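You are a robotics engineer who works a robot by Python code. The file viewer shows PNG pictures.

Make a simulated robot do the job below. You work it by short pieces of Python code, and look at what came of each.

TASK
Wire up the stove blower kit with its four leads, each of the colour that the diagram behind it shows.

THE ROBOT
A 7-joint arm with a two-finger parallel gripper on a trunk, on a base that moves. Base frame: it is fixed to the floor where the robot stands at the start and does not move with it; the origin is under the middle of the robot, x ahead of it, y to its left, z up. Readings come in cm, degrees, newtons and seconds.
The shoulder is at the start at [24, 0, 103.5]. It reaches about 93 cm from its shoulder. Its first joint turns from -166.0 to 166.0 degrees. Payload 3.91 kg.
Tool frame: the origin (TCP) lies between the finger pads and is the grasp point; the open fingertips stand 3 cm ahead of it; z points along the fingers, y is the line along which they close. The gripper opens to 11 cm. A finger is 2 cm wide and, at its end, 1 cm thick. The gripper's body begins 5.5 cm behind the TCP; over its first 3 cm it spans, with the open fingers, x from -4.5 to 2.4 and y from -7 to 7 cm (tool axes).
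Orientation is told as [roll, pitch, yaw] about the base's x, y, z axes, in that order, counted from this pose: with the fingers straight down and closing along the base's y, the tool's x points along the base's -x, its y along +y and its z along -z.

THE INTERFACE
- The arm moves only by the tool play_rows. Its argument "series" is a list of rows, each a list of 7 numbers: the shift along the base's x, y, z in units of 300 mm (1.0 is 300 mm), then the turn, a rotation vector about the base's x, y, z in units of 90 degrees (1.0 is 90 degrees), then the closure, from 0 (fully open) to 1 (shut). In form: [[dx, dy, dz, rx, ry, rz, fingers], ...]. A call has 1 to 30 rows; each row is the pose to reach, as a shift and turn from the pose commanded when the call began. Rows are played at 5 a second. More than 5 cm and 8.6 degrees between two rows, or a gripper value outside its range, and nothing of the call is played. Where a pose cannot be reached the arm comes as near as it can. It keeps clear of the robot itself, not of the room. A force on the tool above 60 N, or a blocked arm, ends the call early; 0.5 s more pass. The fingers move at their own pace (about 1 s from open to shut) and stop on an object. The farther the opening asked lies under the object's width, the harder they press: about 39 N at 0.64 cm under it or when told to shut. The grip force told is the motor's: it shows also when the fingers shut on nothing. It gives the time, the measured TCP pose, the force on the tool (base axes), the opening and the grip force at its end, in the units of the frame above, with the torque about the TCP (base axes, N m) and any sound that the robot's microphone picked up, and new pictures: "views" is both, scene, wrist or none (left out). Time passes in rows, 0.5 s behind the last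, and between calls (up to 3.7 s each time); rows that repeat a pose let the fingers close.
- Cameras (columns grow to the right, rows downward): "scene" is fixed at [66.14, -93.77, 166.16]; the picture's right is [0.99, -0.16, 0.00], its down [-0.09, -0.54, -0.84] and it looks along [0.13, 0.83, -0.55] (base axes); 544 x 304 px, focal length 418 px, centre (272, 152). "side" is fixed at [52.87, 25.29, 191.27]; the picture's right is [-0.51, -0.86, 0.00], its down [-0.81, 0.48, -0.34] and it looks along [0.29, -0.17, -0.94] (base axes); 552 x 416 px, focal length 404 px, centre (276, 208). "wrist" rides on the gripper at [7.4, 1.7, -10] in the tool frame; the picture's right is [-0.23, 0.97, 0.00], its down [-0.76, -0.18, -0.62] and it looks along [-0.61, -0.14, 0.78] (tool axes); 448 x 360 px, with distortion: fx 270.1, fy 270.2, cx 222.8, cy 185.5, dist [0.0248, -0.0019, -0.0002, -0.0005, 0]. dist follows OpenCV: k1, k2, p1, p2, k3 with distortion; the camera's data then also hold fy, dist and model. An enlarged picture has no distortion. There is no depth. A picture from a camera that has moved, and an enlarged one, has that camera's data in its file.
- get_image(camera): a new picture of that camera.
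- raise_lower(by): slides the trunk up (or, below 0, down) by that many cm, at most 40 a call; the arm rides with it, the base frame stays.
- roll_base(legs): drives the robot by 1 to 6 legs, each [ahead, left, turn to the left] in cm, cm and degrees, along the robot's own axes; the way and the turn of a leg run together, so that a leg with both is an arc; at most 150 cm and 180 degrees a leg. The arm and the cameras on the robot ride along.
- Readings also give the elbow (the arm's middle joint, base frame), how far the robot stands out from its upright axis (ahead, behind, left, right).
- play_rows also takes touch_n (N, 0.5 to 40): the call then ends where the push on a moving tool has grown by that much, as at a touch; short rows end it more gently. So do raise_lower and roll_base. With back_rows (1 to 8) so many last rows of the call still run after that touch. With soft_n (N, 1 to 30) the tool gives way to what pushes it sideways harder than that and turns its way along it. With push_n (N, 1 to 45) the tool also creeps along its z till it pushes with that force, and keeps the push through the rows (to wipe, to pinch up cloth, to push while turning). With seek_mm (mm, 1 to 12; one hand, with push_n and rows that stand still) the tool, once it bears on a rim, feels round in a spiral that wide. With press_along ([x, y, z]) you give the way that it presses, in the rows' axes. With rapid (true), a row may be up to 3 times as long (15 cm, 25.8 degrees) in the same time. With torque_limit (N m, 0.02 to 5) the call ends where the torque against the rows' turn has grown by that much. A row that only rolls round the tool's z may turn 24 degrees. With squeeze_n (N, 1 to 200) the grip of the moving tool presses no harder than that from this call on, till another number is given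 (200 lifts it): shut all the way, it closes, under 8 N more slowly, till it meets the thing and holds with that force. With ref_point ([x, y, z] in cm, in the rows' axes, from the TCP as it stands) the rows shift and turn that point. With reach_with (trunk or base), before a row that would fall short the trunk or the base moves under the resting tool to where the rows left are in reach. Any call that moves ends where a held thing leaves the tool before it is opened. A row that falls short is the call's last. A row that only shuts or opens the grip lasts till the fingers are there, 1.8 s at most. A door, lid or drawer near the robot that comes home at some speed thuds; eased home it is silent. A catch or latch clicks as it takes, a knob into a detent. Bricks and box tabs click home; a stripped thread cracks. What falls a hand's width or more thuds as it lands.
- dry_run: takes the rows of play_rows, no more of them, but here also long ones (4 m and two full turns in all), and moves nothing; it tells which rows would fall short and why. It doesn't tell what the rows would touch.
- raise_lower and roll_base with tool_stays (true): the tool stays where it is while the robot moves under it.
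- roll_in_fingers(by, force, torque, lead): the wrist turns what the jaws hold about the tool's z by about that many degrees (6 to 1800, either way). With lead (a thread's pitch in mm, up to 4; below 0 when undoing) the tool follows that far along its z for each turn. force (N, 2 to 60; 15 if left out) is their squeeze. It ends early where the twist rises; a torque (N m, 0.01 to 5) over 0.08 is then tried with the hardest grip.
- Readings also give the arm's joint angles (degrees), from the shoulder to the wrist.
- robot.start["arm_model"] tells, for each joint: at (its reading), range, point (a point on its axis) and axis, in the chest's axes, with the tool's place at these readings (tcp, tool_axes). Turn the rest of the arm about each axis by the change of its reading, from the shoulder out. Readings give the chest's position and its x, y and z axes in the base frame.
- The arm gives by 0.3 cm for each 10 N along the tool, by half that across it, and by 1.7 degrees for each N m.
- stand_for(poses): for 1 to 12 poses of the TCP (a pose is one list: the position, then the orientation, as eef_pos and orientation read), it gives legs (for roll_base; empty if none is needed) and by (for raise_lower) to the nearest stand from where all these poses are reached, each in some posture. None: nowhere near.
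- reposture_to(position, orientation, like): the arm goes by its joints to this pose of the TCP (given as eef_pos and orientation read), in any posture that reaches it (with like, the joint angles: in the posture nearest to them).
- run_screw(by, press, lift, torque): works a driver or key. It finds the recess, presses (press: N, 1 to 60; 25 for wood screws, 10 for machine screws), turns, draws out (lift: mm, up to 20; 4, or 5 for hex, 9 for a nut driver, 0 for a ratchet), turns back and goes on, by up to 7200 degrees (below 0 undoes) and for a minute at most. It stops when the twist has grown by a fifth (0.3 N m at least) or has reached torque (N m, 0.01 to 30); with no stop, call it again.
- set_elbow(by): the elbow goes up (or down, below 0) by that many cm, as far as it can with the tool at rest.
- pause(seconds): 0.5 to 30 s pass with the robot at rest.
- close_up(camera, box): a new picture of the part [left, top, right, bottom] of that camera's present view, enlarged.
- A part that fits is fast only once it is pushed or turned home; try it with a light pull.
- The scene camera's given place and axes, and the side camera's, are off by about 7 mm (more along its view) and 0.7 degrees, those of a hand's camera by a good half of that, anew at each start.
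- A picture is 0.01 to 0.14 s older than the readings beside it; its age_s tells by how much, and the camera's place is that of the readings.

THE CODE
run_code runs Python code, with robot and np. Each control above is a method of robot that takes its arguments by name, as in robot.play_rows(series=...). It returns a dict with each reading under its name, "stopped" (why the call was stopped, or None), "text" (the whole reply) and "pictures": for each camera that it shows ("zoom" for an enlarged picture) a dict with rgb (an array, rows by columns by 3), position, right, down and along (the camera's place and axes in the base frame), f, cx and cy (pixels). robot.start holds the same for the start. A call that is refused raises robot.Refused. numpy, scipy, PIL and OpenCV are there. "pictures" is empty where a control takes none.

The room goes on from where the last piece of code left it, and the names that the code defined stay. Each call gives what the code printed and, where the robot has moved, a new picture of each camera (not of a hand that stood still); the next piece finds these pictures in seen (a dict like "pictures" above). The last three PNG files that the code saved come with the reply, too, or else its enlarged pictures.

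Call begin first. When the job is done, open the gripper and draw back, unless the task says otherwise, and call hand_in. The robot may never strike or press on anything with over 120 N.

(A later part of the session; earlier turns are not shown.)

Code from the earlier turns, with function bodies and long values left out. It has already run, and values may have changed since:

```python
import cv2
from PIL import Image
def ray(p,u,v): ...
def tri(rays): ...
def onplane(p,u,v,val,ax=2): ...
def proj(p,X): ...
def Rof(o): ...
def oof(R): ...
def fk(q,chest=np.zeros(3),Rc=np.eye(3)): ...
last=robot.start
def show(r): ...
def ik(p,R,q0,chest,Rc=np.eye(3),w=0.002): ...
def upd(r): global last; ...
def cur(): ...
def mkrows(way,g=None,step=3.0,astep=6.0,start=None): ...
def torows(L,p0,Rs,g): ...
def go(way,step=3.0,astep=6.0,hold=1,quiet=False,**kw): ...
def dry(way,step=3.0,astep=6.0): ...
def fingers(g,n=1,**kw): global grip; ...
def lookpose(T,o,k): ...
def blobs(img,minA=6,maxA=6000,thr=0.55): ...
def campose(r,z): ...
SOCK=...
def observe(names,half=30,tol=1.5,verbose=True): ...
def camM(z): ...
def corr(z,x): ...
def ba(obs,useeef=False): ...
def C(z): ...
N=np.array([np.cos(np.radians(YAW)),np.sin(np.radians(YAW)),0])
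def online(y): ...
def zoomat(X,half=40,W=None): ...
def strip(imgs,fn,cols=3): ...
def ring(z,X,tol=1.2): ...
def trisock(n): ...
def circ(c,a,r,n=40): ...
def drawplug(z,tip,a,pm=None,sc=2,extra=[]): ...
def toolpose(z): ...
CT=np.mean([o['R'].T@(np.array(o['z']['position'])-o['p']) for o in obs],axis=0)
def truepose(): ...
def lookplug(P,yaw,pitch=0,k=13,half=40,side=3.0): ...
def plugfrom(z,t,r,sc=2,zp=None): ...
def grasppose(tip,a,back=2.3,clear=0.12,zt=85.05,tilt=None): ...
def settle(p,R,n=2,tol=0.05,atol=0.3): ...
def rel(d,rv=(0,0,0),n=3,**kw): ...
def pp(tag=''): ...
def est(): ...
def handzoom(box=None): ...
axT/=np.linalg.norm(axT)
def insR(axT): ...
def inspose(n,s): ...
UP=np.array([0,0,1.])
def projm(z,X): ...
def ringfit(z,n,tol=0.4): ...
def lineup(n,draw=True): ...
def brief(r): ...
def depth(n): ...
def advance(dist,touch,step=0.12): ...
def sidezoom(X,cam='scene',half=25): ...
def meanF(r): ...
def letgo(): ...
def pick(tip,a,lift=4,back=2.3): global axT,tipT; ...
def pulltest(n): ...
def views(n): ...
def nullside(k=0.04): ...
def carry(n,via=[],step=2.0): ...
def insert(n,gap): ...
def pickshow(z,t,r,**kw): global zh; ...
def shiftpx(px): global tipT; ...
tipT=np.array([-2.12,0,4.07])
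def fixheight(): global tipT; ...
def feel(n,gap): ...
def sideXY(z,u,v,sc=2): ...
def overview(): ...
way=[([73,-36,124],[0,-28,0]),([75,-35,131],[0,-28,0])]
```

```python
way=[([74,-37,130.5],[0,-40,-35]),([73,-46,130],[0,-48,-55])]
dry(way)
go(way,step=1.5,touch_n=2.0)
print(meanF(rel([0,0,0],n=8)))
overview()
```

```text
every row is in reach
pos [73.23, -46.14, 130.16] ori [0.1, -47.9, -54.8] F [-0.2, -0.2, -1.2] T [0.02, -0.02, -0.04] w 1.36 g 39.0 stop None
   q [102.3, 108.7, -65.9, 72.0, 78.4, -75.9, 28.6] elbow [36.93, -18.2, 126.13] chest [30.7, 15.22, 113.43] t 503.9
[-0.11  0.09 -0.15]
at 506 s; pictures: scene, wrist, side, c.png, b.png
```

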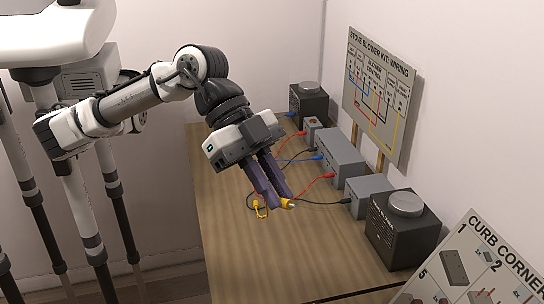

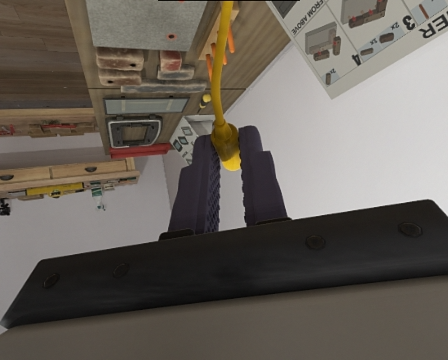

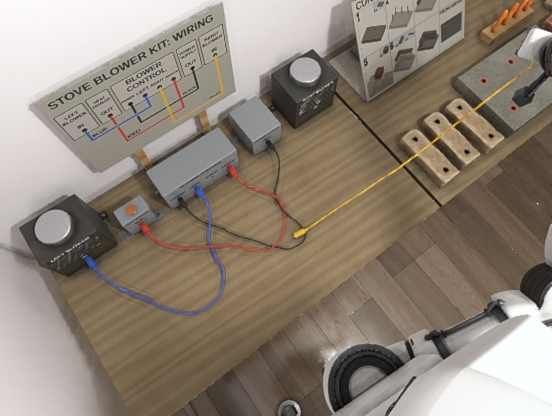

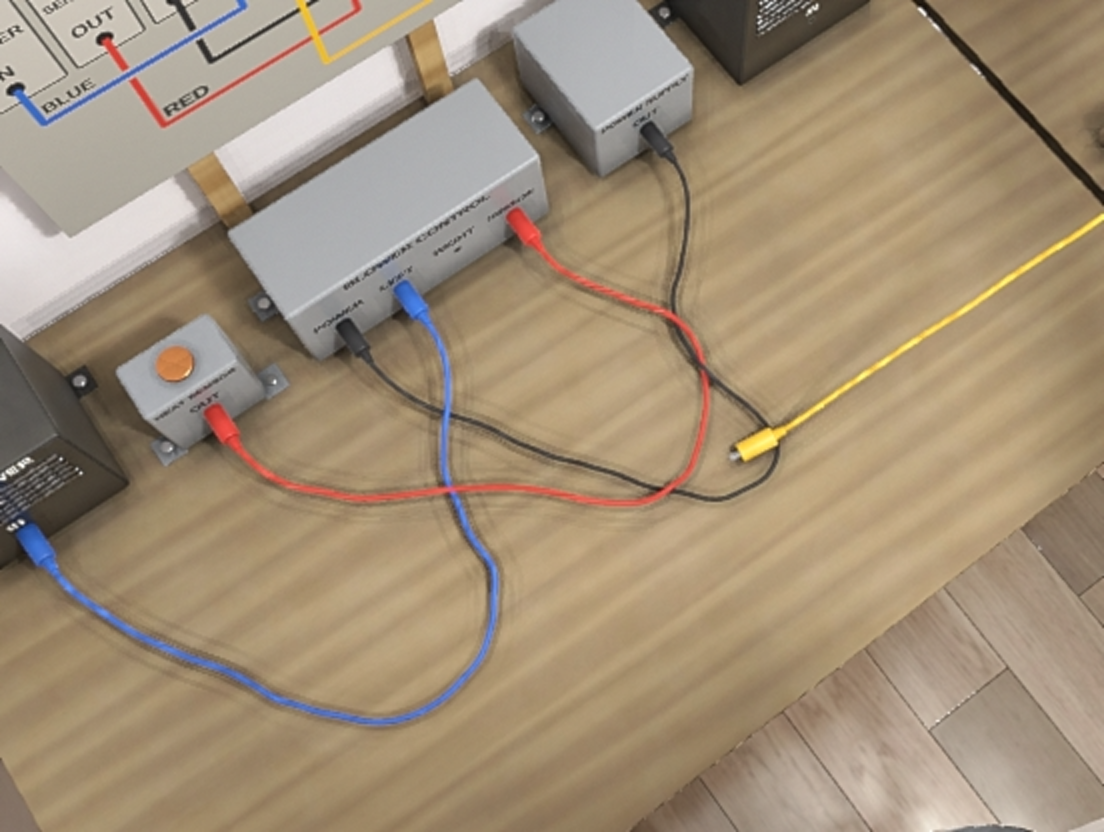

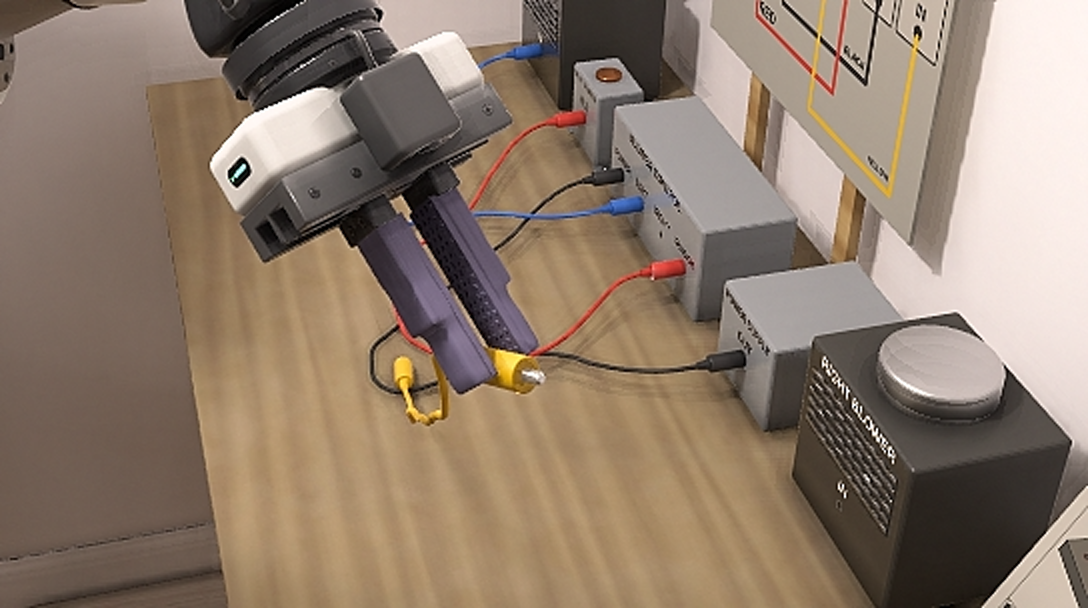

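```python
way=[([72,-56,130],[0,-55,-65])]
dry(way)
go(way,step=1.5,touch_n=2.0)
print(meanF(rel([0,0,0],n=8)))
overview()
```

```text
every row is in reach
pos [72.12, -56.12, 129.93] ori [-0.2, -54.6, -64.9] F [-0.1, -0.2, -0.1] T [0.0, -0.01, 0.02] w 1.36 g 38.3 stop None
   q [94.7, 108.7, -71.5, 53.0, 70.2, -66.5, 27.2] elbow [41.49, -18.57, 125.79] chest [30.69, 15.22, 113.48] t 510.3
[-0.06  0.13 -0.25]
at 512 s; pictures: scene, wrist, side, c.png, b.png
```

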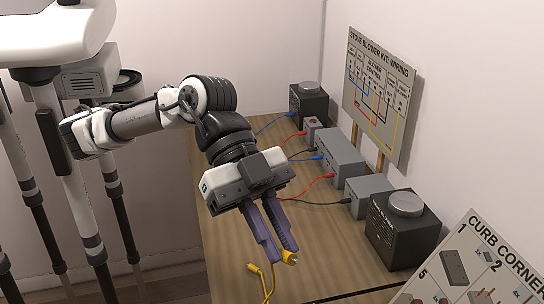

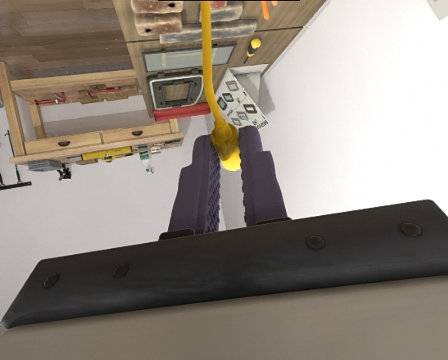

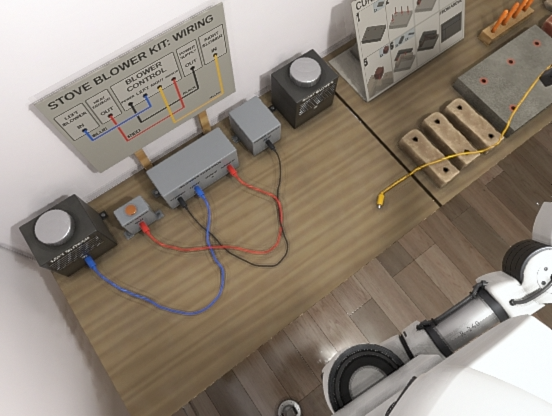

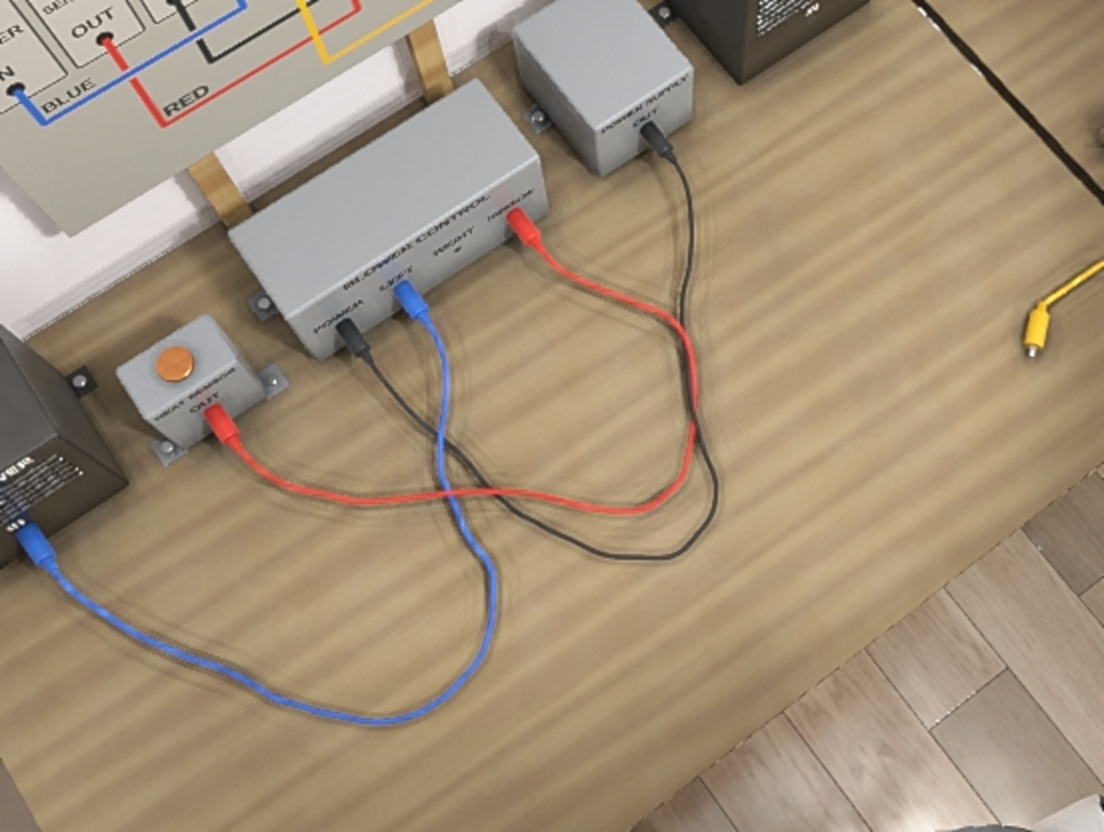

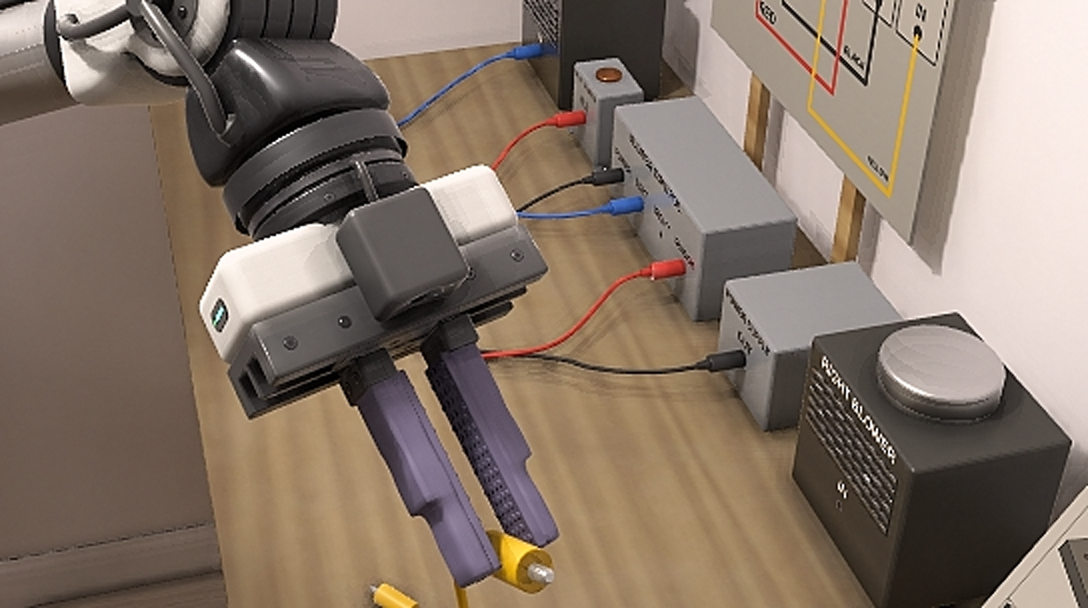

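```python
way=[([73,-42,136],[0,-45,-45]),([78,-24,137],[0,-32,-10]),([82,-12,128],[0,-28,5.7])]
dry(way)
go(way,step=2,touch_n=2.5)
def overview2():
    z=robot.close_up(camera='side',box=[230,60,520,280])['pictures']['zoom']
    Image.fromarray(cv2.resize(z['rgb'],None,fx=2,fy=2,interpolation=cv2.INTER_CUBIC)).save('c.png')
overview2()
```

```text
every row is in reach
pos [81.84, -11.94, 128.37] ori [0.1, -28.2, 5.4] F [0.2, -0.4, 0.7] T [-0.01, -0.01, -0.01] w 1.36 g 38.9 stop None
   q [89.1, 103.8, -51.1, 96.1, 105.4, -97.9, 11.2] elbow [44.11, -19.19, 124.15] chest [30.82, 15.25, 113.67] t 533.5
at 534 s; pictures: scene, wrist, side, c.png
```

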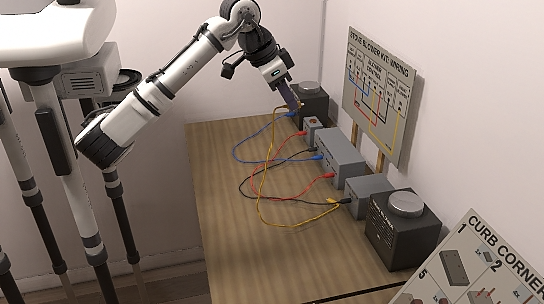

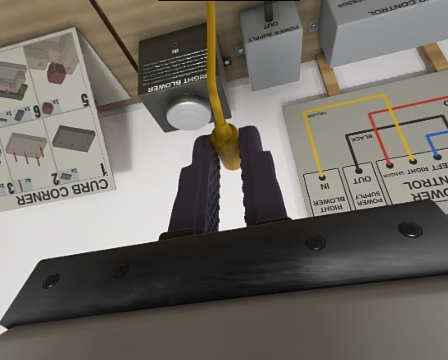

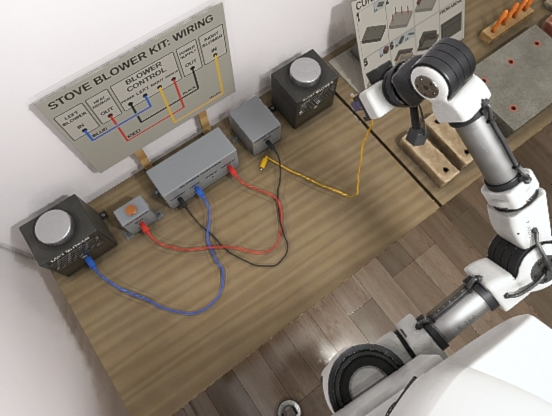

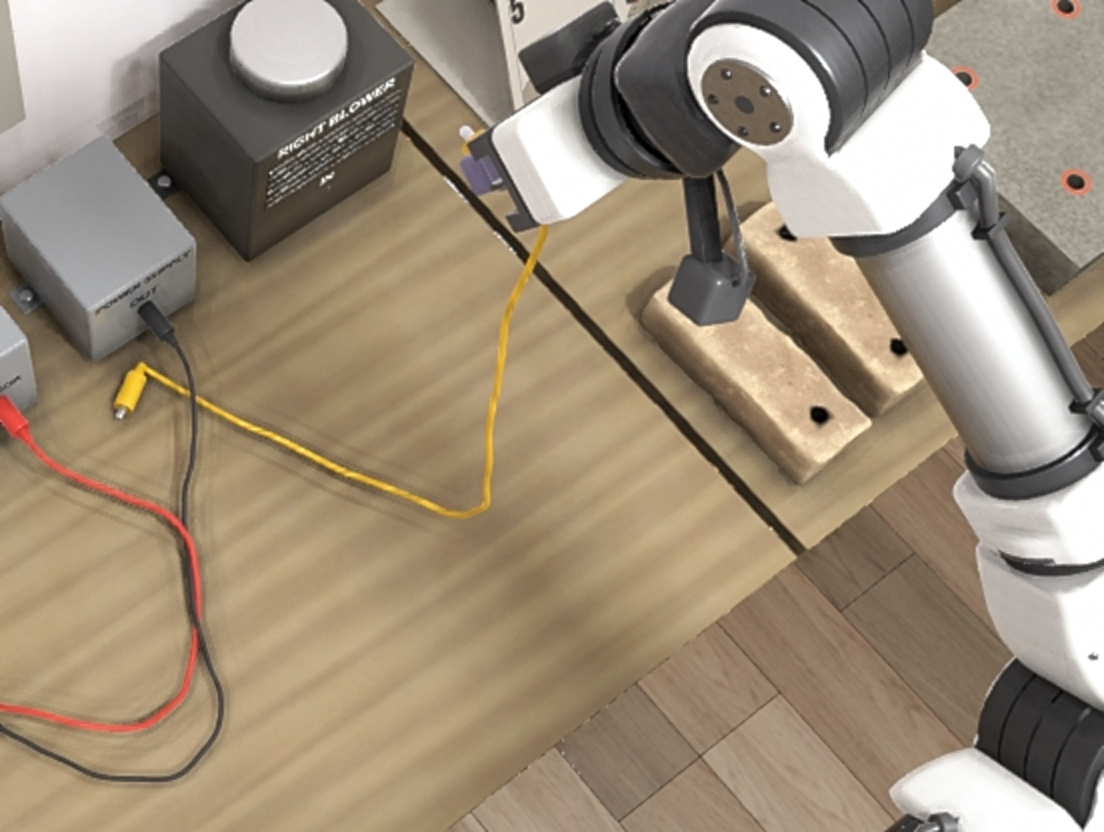

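```python
way=[([70,-22,122],[0,-28,5.7]),([58,-32,116],[0,-28,0]),([51,-37,115],[0,-28,-5])]
dry(way)
go(way,step=2,touch_n=2.5)
print(meanF(rel([0,0,0],n=8)))
overview2()
```

```text
would fall short: row 7, 8 (row 7: the arm would meet the robot's body; short by 0.9 cm and 1.0 degrees; another posture of the arm reaches the last pose; with reach_with the robot looks for a place from which the rows are in reach)
pos [54.7, -34.3, 115.2] ori [0.2, -27.7, -2.3] F [-0.3, 0.1, -0.2] T [0.01, -0.03, 0.0] w 1.36 g 39.0 stop None
   q [115.9, 74.2, -39.7, 96.3, 89.1, -115.2, -22.4] elbow [27.43, -17.78, 106.56] chest [30.69, 15.27, 113.72] t 548.9
[-0.02  0.12 -0.1 ]
at 551 s; pictures: scene, wrist, side, c.png
```

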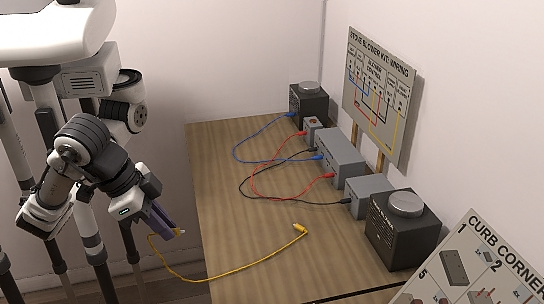

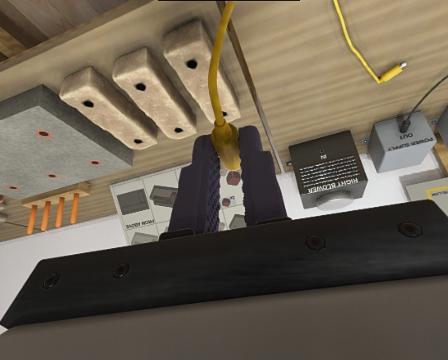

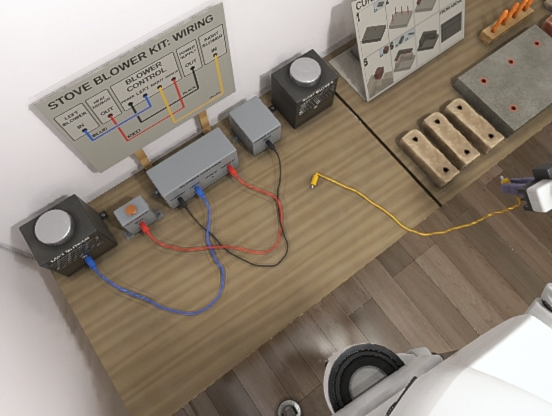

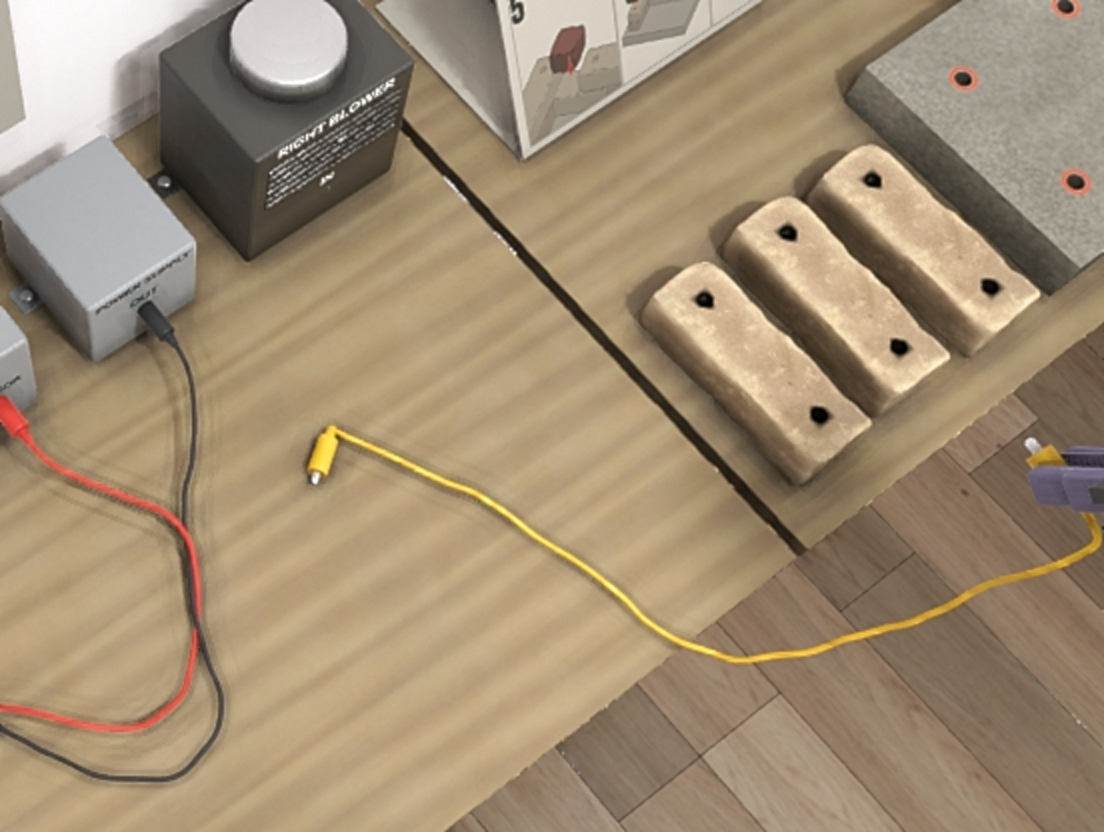

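```python
way=[([64,-29,117],[0,-28,3]),([73,-26,112],[0,-28,5.7]),([82,-24,104],[0,-28,5.7])]
dry(way)
go(way,step=2,touch_n=3)
overview()
```

```text
every row is in reach
pos [81.94, -24.18, 104.06] ori [-0.2, -28.5, 5.5] F [0.9, 0.9, 0.0] T [-0.02, 0.02, -0.04] w 1.36 g 38.9 stop None
   q [97.2, 76.7, -65.6, 99.8, 83.4, -87.5, -7.2] elbow [39.56, -20.17, 107.15] chest [30.83, 15.31, 113.76] t 564.7
at 565 s; pictures: scene, wrist, side, c.png, b.png
```

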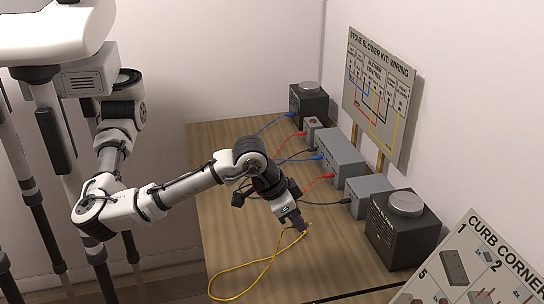

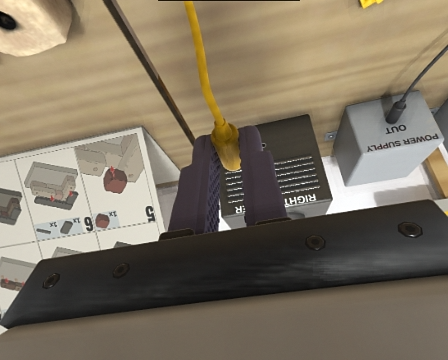

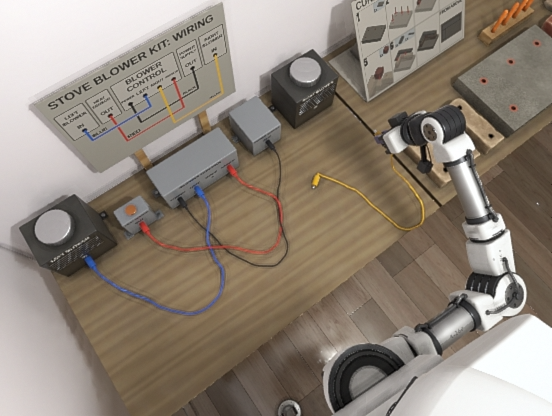

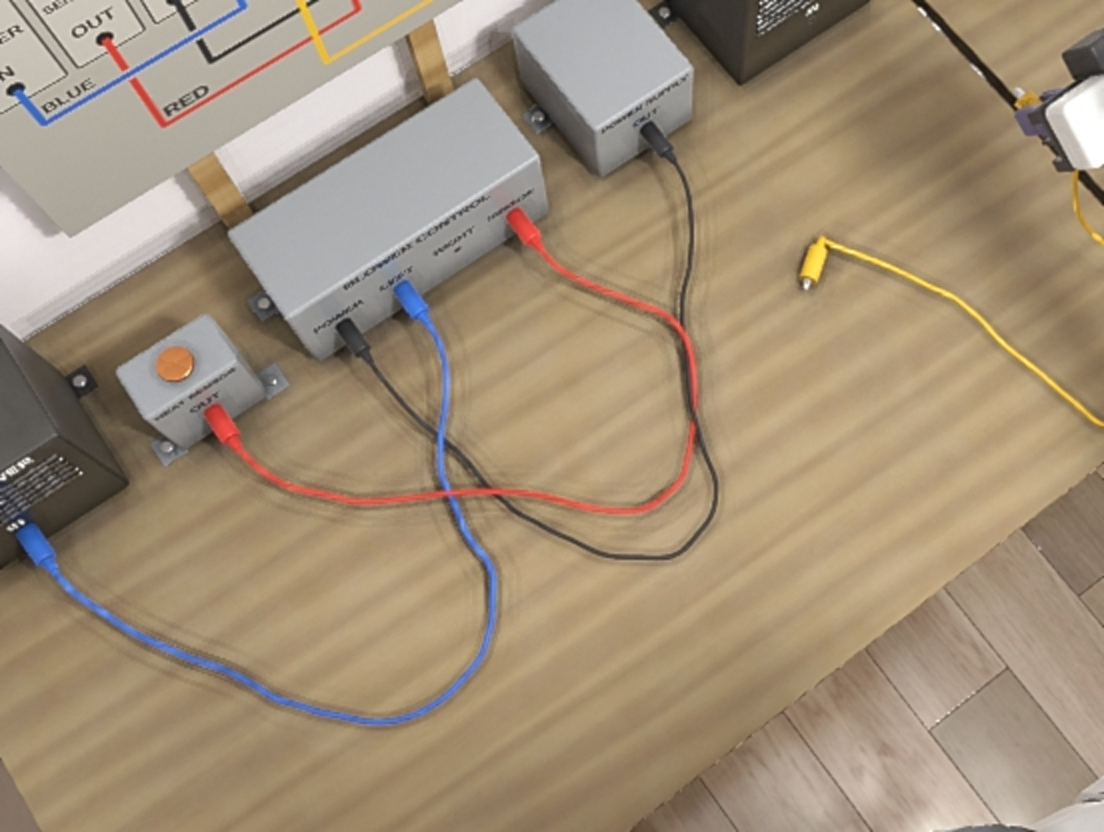

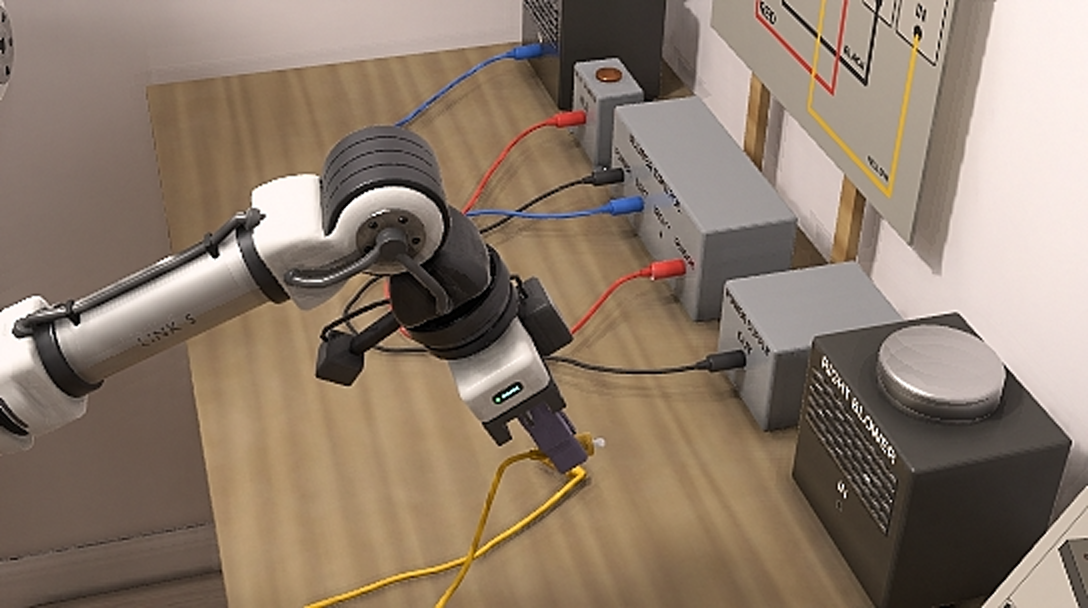

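```python
upd(robot.set_elbow(by=7));show(last)
e,gap=carry('rblow',[([90,-21.5,98],[0,-28,5.7])])
z2=handzoom();p2,R2=toolpose(z2);Image.fromarray(drawplug(z2,p2+R2@tipT,R2@axT)).save('b.png')
```

```text
pos [81.95, -24.21, 103.94] ori [-0.2, -28.5, 5.5] F [0.3, -0.4, 0.1] T [0.0, 0.01, -0.01] w 1.36 g 38.9 stop None
   q [101.5, 89.0, -77.7, 99.9, 94.2, -73.9, -7.0] elbow [37.28, -20.76, 114.24] chest [30.78, 15.18, 114.18] t 565.9
pos [99.13, -20.01, 91.34] ori [-0.2, -28.0, 6.0] F [0.0, 0.1, -0.8] T [0.01, 0.04, -0.06] w 1.36 g 38.6 stop None
   q [75.2, 81.2, -86.3, 76.6, 82.8, -63.6, -5.3] elbow [53.27, -18.35, 108.92] chest [30.79, 15.34, 114.49] t 575.3
by map: gap 1.91 left -0.15 up 0.09 | by eye: left -0.22 up 0.11 score 35.3 axis [-0.  0. -0.]
by map: gap 1.48 left -0.00 up -0.12 | by eye: left -0.00 up -0.05 score 26.3 axis [ 0. -0.  0.]
by map: gap 1.48 left -0.00 up -0.12 | by eye: left -0.00 up -0.05 score 26.3 axis [ 0. -0.  0.]
at 576 s; pictures: scene, wrist, side, a.png, b.png
```

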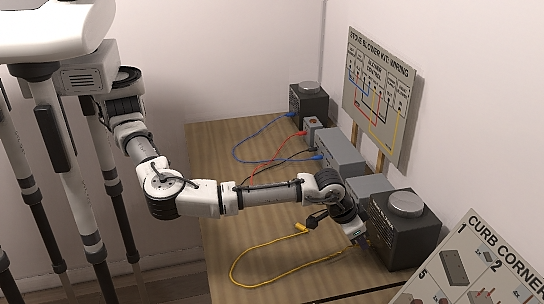

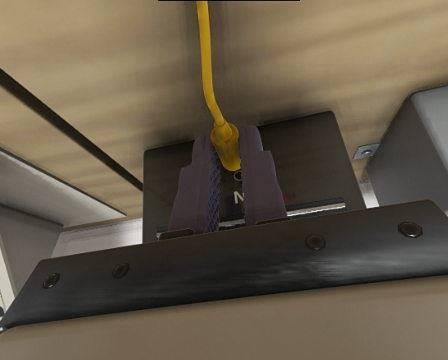

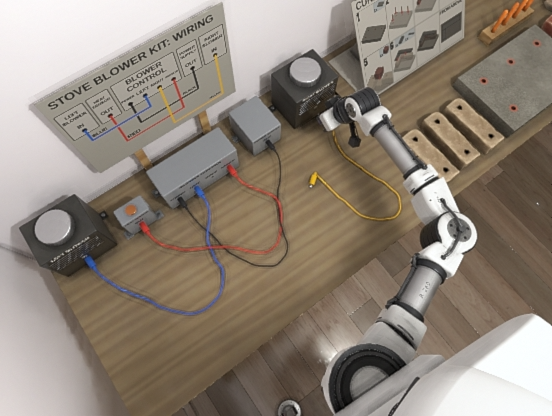

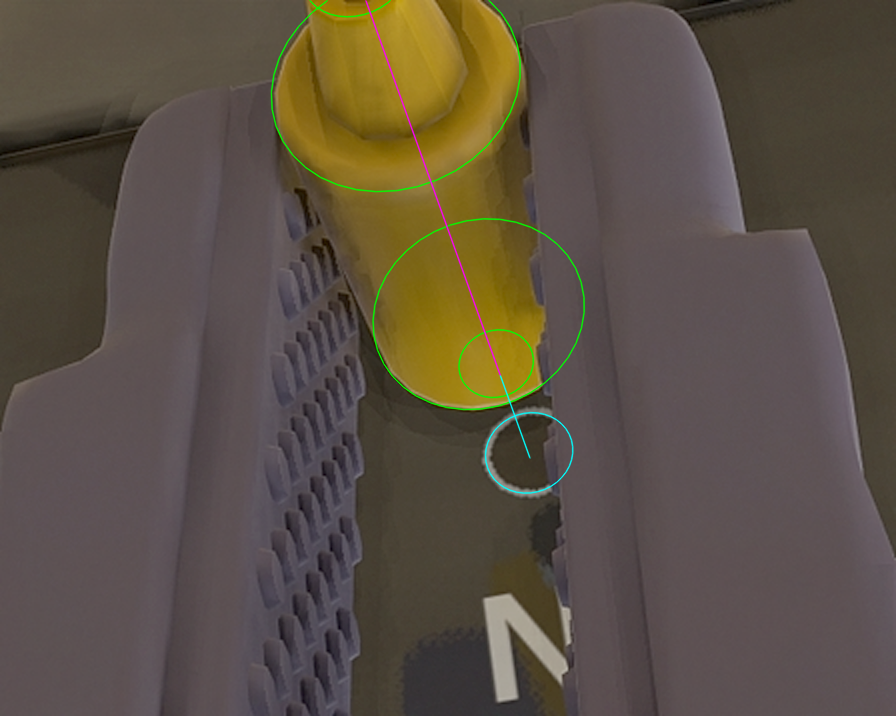

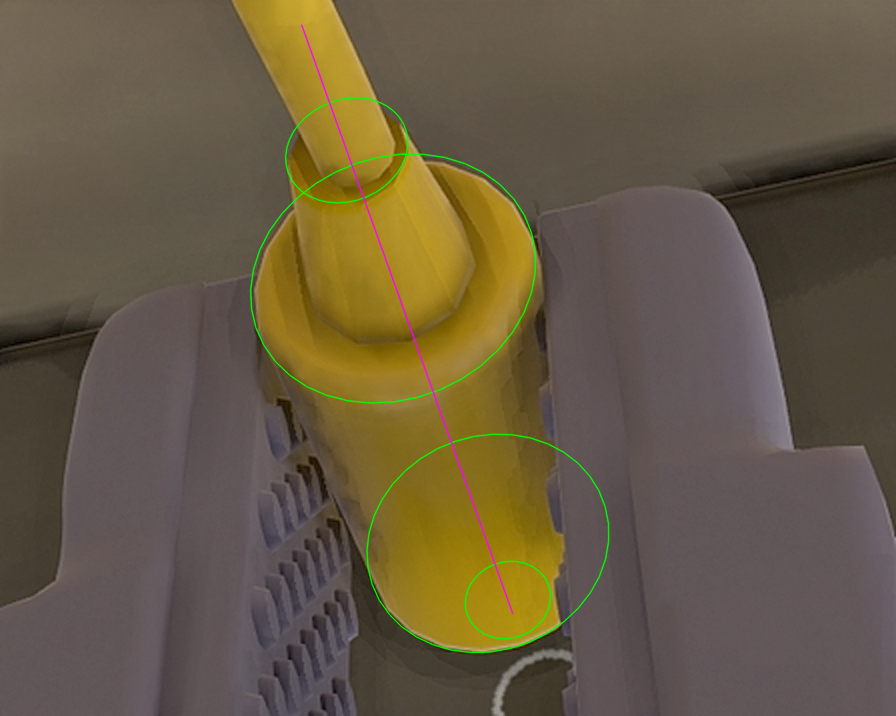

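```python
ok=insert('rblow',gap)
if ok: print(pulltest('rblow'))
views('rblow')
```

```text
['eef_pos: [101.19, -19.96, 91.47]', 'orientation: [0.3, -27.6, 5.6]', 'contact_force: [-0.3, 1.2, -1.4]', 'ft_torque: [-0.03, 0.06, 0.01]', 'grip_width: 1.36', "stopped in row 18: the force on the tool changed by as much as was asked; the commanded pose now lies on the row's line, as far along as the tool got"]
depth 0.08 left -0.02 up 0.07
side [-0.02  0.2  -2.36] -> [-0.14 -0.02 -0.61]
['eef_pos: [101.2, -19.95, 91.47]', 'orientation: [0.2, -27.6, 5.6]', 'contact_force: [-0.3, -0.9, 0.2]', 'ft_torque: [-0.03, 0.01, 0.04]', 'grip_width: 1.36', "stopped in row 5: the force on the tool changed by as much as was asked; the commanded pose now lies on the row's line, as far along as the tool got"]
depth 0.09 left -0.02 up 0.07
side [-0.    0.02 -0.37] -> [-2.54  1.04  0.1 ]
['eef_pos: [101.52, -19.94, 91.5]', 'orientation: [0.4, -27.7, 5.6]', 'contact_force: [0.8, 0.9, -0.5]', 'ft_torque: [0.0, 0.06, 0.0]', 'grip_width: 1.36', "stopped in row 7: the force on the tool changed by as much as was asked; the commanded pose now lies on the row's line, as far along as the tool got"]
depth 0.42 left -0.12 up 0.06
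side [-0.05  0.52 -0.75] -> [ 0.31  0.09 -0.17]
['eef_pos: [102.04, -19.92, 91.62]', 'orientation: [0.3, -27.0, 5.8]', 'contact_force: [-12.6, 2.3, 0.4]', 'ft_torque: [0.05, 0.29, 0.06]', 'grip_width: 1.36', 'heard: snap']
depth 0.90 left -0.08 up 0.03
F -12.9
F -3.1 depth 0.96 left -0.11 up 0.08
F -0.3 depth 0.96 left -0.11 up 0.08
F -0.3 depth 0.96 left -0.11 up 0.08
F 0.0 depth 0.96 left -0.11 up 0.08
F 2.8 depth 0.89 left -0.08 up 0.10
True
at 597 s; pictures: scene, wrist, side, a.png
```

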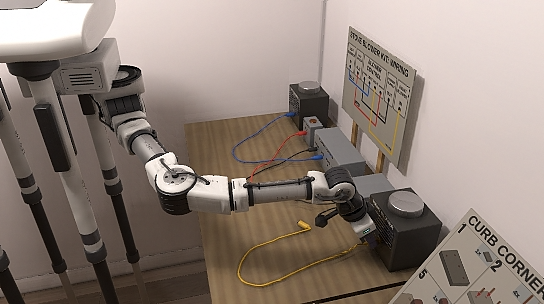

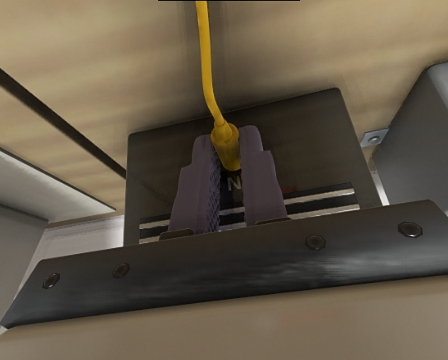

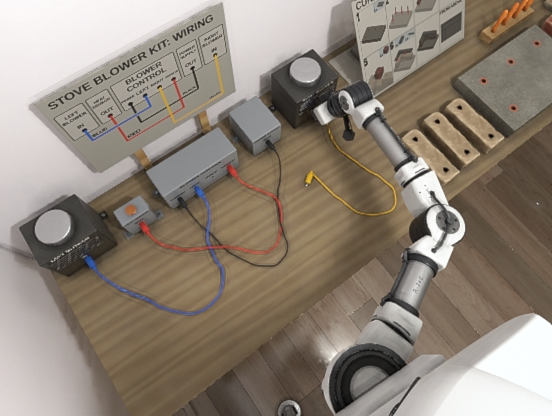

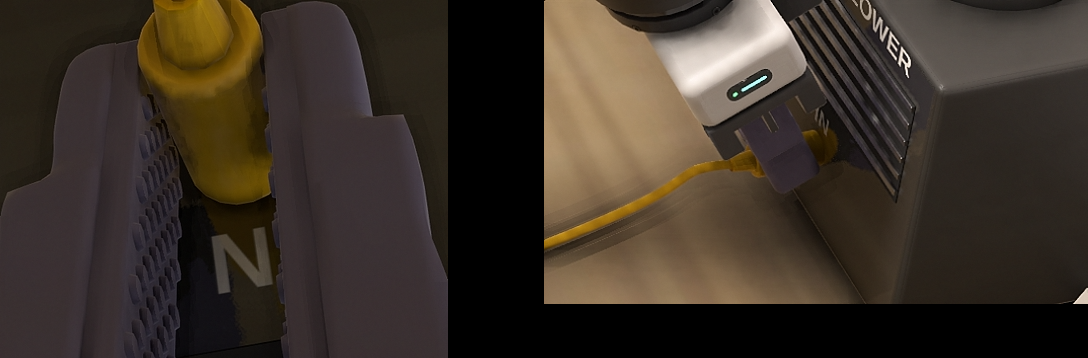

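```python
letgo()
z=zoomat(SOCK['rblow']-N*1.5,40);z2=sidezoom(SOCK['rblow'],half=25)
strip([z['rgb'],z2['rgb']],'a.png')
P=sideXY(seen['side'],309,178,1);print(P)
way=[([88,-15,103],[0,-5,20]),([88,-10,103],[0,0,130])]
dry(way);go(way)
z=lookplug(P,130,k=11,half=55)
Image.fromarray(drawplug(z,None,None)).save('b.png')
```

```text
F [-5.5   0.43  1.79]
F [-3.01 -1.18  1.38]
pos [102.09, -19.87, 91.39] ori [0.2, -27.7, 5.5] F [0.6, 0.4, 0.3] T [-0.01, -0.02, 0.04] w 3.05 g 0.1 stop None
   q [69.5, 81.0, -85.0, 68.9, 83.4, -63.9, -7.3] elbow [56.74, -17.02, 109.27] chest [30.78, 15.38, 114.75] t 599.7
pos [97.11, -20.42, 98.43] ori [0.2, -27.7, 5.6] F [0.4, -0.5, -0.7] T [-0.02, -0.02, -0.01] w 3.05 g 0.1 stop None
   q [77.9, 85.0, -81.4, 80.3, 85.7, -70.0, -4.1] elbow [51.83, -19.02, 112.41] chest [30.86, 15.23, 114.95] t 601.8
[88.19 -7.82 85.8 ]
every row is in reach
pos [87.92, -10.04, 102.98] ori [0.0, 0.0, 129.9] F [0.4, 0.6, 0.9] T [0.0, -0.01, -0.03] w 3.05 g 0.1 stop None
   q [75.5, 93.8, -81.4, 94.1, 94.6, -98.4, -110.6] elbow [53.13, -18.94, 118.19] chest [30.8, 15.31, 115.11] t 607.1
pos [90.71, -11.05, 95.8] ori [0.0, 0.0, 129.8] F [0.4, 0.4, 0.6] T [0.01, 0.0, 0.0] w 3.05 g 0.0 stop None
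   q [72.4, 90.4, -86.9, 88.6, 90.4, -93.2, -113.5] elbow [55.07, -17.74, 114.68] chest [30.74, 15.24, 114.0] t 608.4
at 608 s; pictures: scene, wrist, side, a.png, b.png
```

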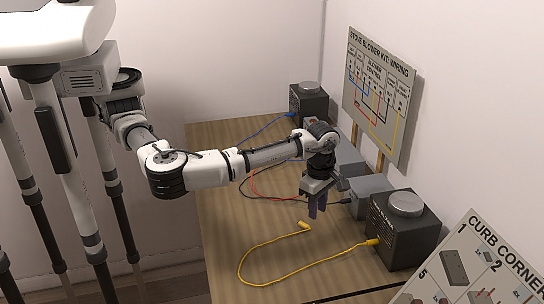

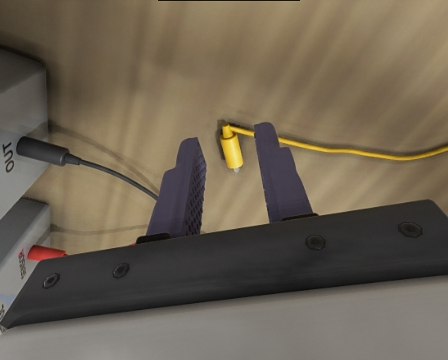

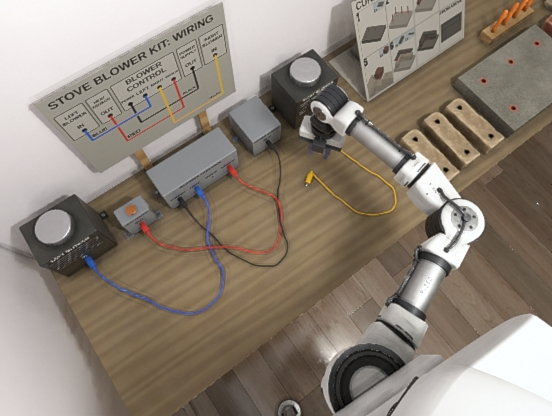

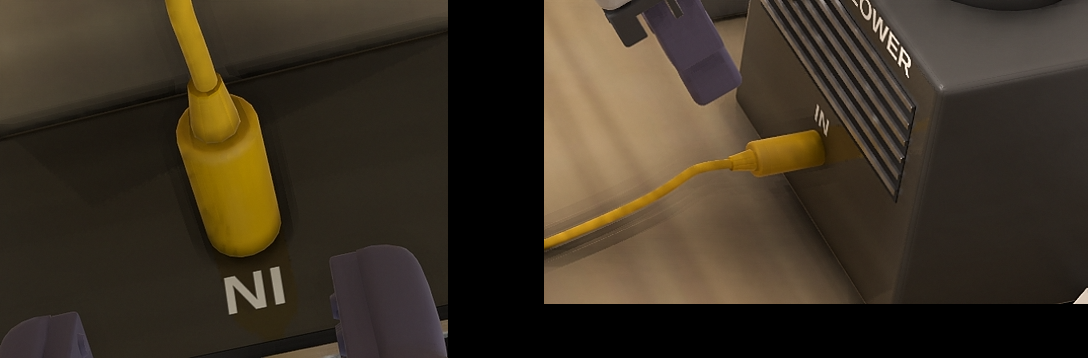

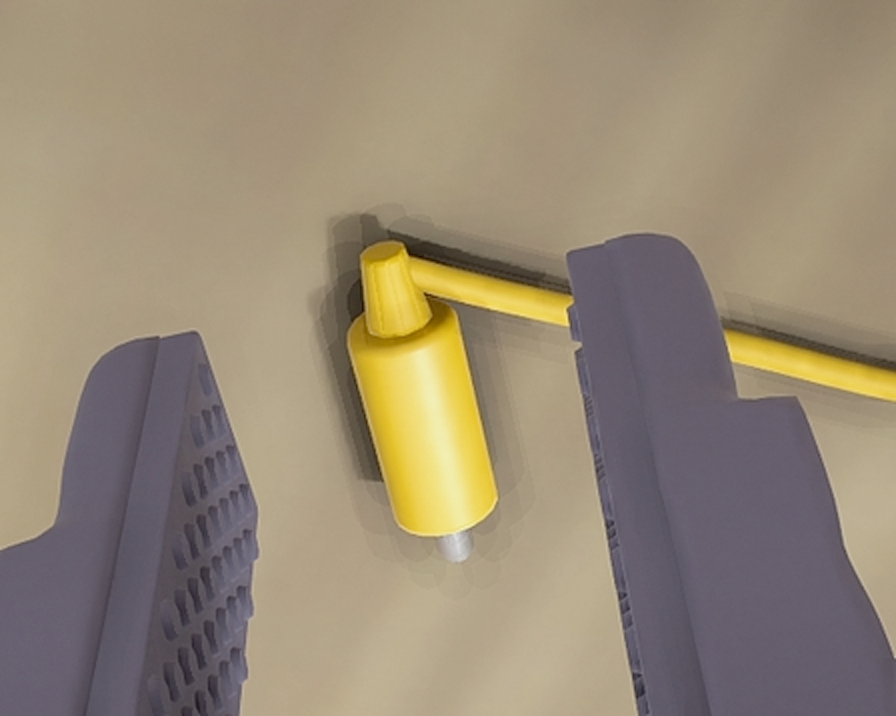

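```python
zyA=z;TILT=25
tp,a=plugfrom(z,(460,558),(383,253))
lf=np.array([-a[1],a[0],0])
for u,v in [(415,272),(490,291),(568,308),(735,347)]:
    for zz in (85.3,85.7):
        X=onplane(C(z),u/2,v/2,zz)-tp;print('behind body front %.2f lateral %.2f'%(-X@a-1.0,X@lf),end=' | ')
    print()
pg,Rg=grasppose(tp,a,back=2.15);print(pg,oof(Rg),'camera',pg+Rg@CT)
dry([(pg+UP*5,Rg),(pg,Rg)],step=1.5,astep=3)
ch=np.array(last['chest position'])
q,e=ik(pg,Rg,np.array(last['joint angles']),ch);print(q,e,fk(q,ch)[2])
Image.fromarray(drawplug(z,tp,a)).save('b.png')
```

```text
tip [86.53 -5.   85.8 ] len 5.0 yaw 129.9
behind body front 3.39 lateral 0.30 | behind body front 3.59 lateral 0.34 | 
behind body front 2.88 lateral 1.23 | behind body front 3.09 lateral 1.24 | 
behind body front 2.39 lateral 2.21 | behind body front 2.60 lateral 2.21 | 
behind body front 1.26 lateral 4.35 | behind body front 1.49 lateral 4.31 | 
[88.79 -7.7  88.31] [ -0.   -25.   129.93] camera [ 94.37 -17.22  94.27]
every row is in reach
[  66.34   80.59  -88.56   74.36  102.05 -101.84 -119.91] 0.0003569525063740526 [[ 40.74  15.24 124.  ]
 [ 40.74  15.24 114.  ]
 [ 45.01   5.48 112.23]
 [ 58.23 -15.89 108.2 ]
 [ 70.11 -17.74 107.39]
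 [ 94.35 -14.34 106.89]
 [ 92.45 -12.07 100.55]]
at 608 s; pictures: scene, wrist, side, b.png
```

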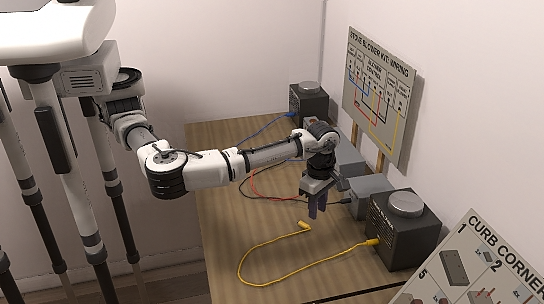

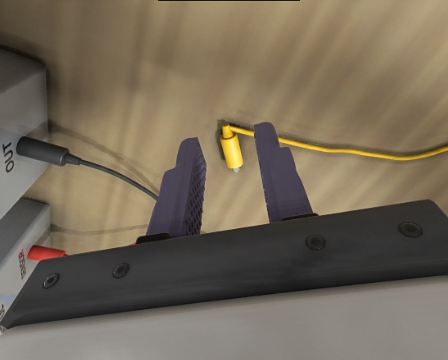

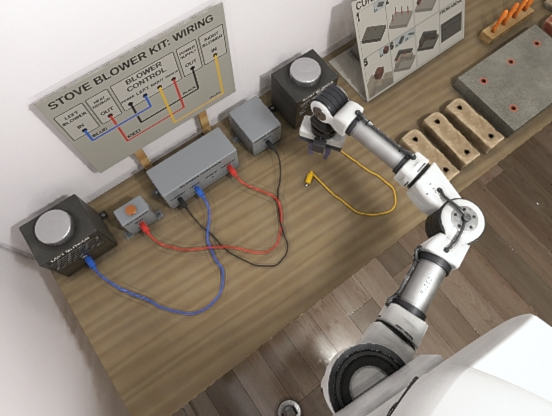

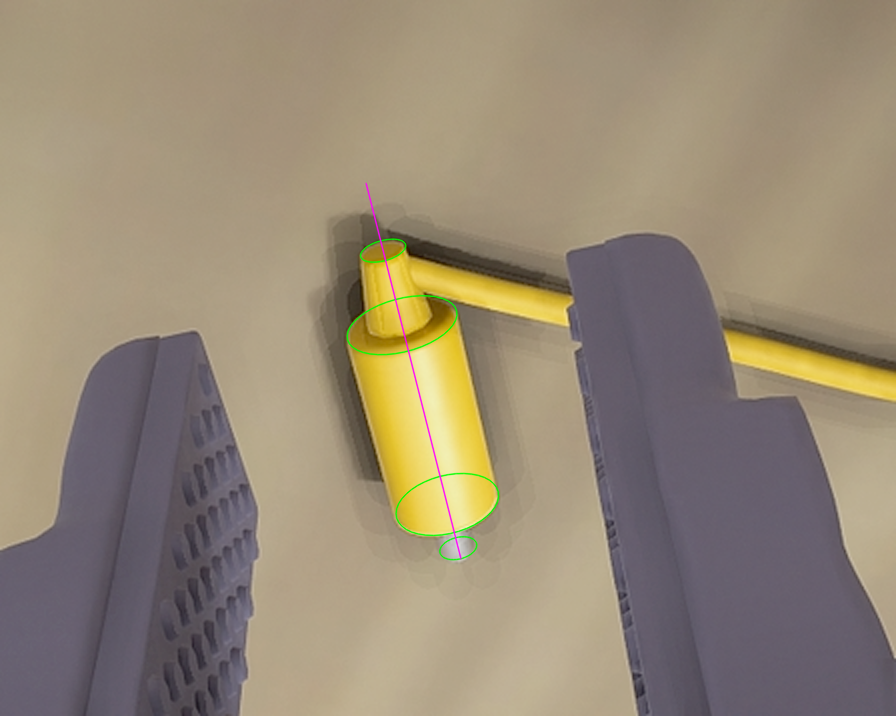

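```python
fingers(0.795,2)
pickshow(zyA,(460,558),(383,253),back=2.12)
```

```text
pos [90.7, -11.05, 95.82] ori [0.0, 0.0, 129.8] F [0.2, 0.1, -0.1] T [0.01, -0.02, 0.02] w 2.23 g 0.1 stop None
   q [72.4, 90.4, -86.9, 88.6, 90.4, -93.2, -113.5] elbow [55.07, -17.74, 114.68] chest [30.73, 15.24, 114.0] t 609.4
tip [86.53 -5.   85.8 ] len 5.0 yaw 129.9
err [0.21 0.02 0.03] [ 0.12 -0.09 -0.41]
stopped in row 15: the force on the tool changed by as much as was asked; the commanded pose now lies on the row's line, as far along as the tool got
corner [88.55 -7.29 84.95]
side offset 0.2128123582684275
[-2.    0.    3.65] [-0.9   0.    0.43]
pos [88.76, -7.56, 88.25] ori [-0.3, -25.3, 129.9] F [0.4, 0.9, 0.5] T [0.01, 0.01, 0.02] w 1.35 g 38.9 stop None
   q [66.6, 82.0, -91.6, 74.2, 104.5, -99.3, -120.7] elbow [58.35, -15.98, 109.21] chest [30.88, 15.25, 114.78] t 617.8
pos [88.87, -7.61, 92.37] ori [-0.3, -25.3, 129.9] F [-0.1, 0.7, -0.5] T [0.05, -0.01, -0.01] w 1.35 g 38.7 stop None
   q [66.7, 84.4, -88.5, 74.9, 106.2, -102.6, -119.1] elbow [58.39, -16.07, 111.02] chest [30.88, 15.25, 114.78] t 619.1
[-2.    0.    3.66]
at 619 s; pictures: scene, wrist, side, b.png, a.png
```

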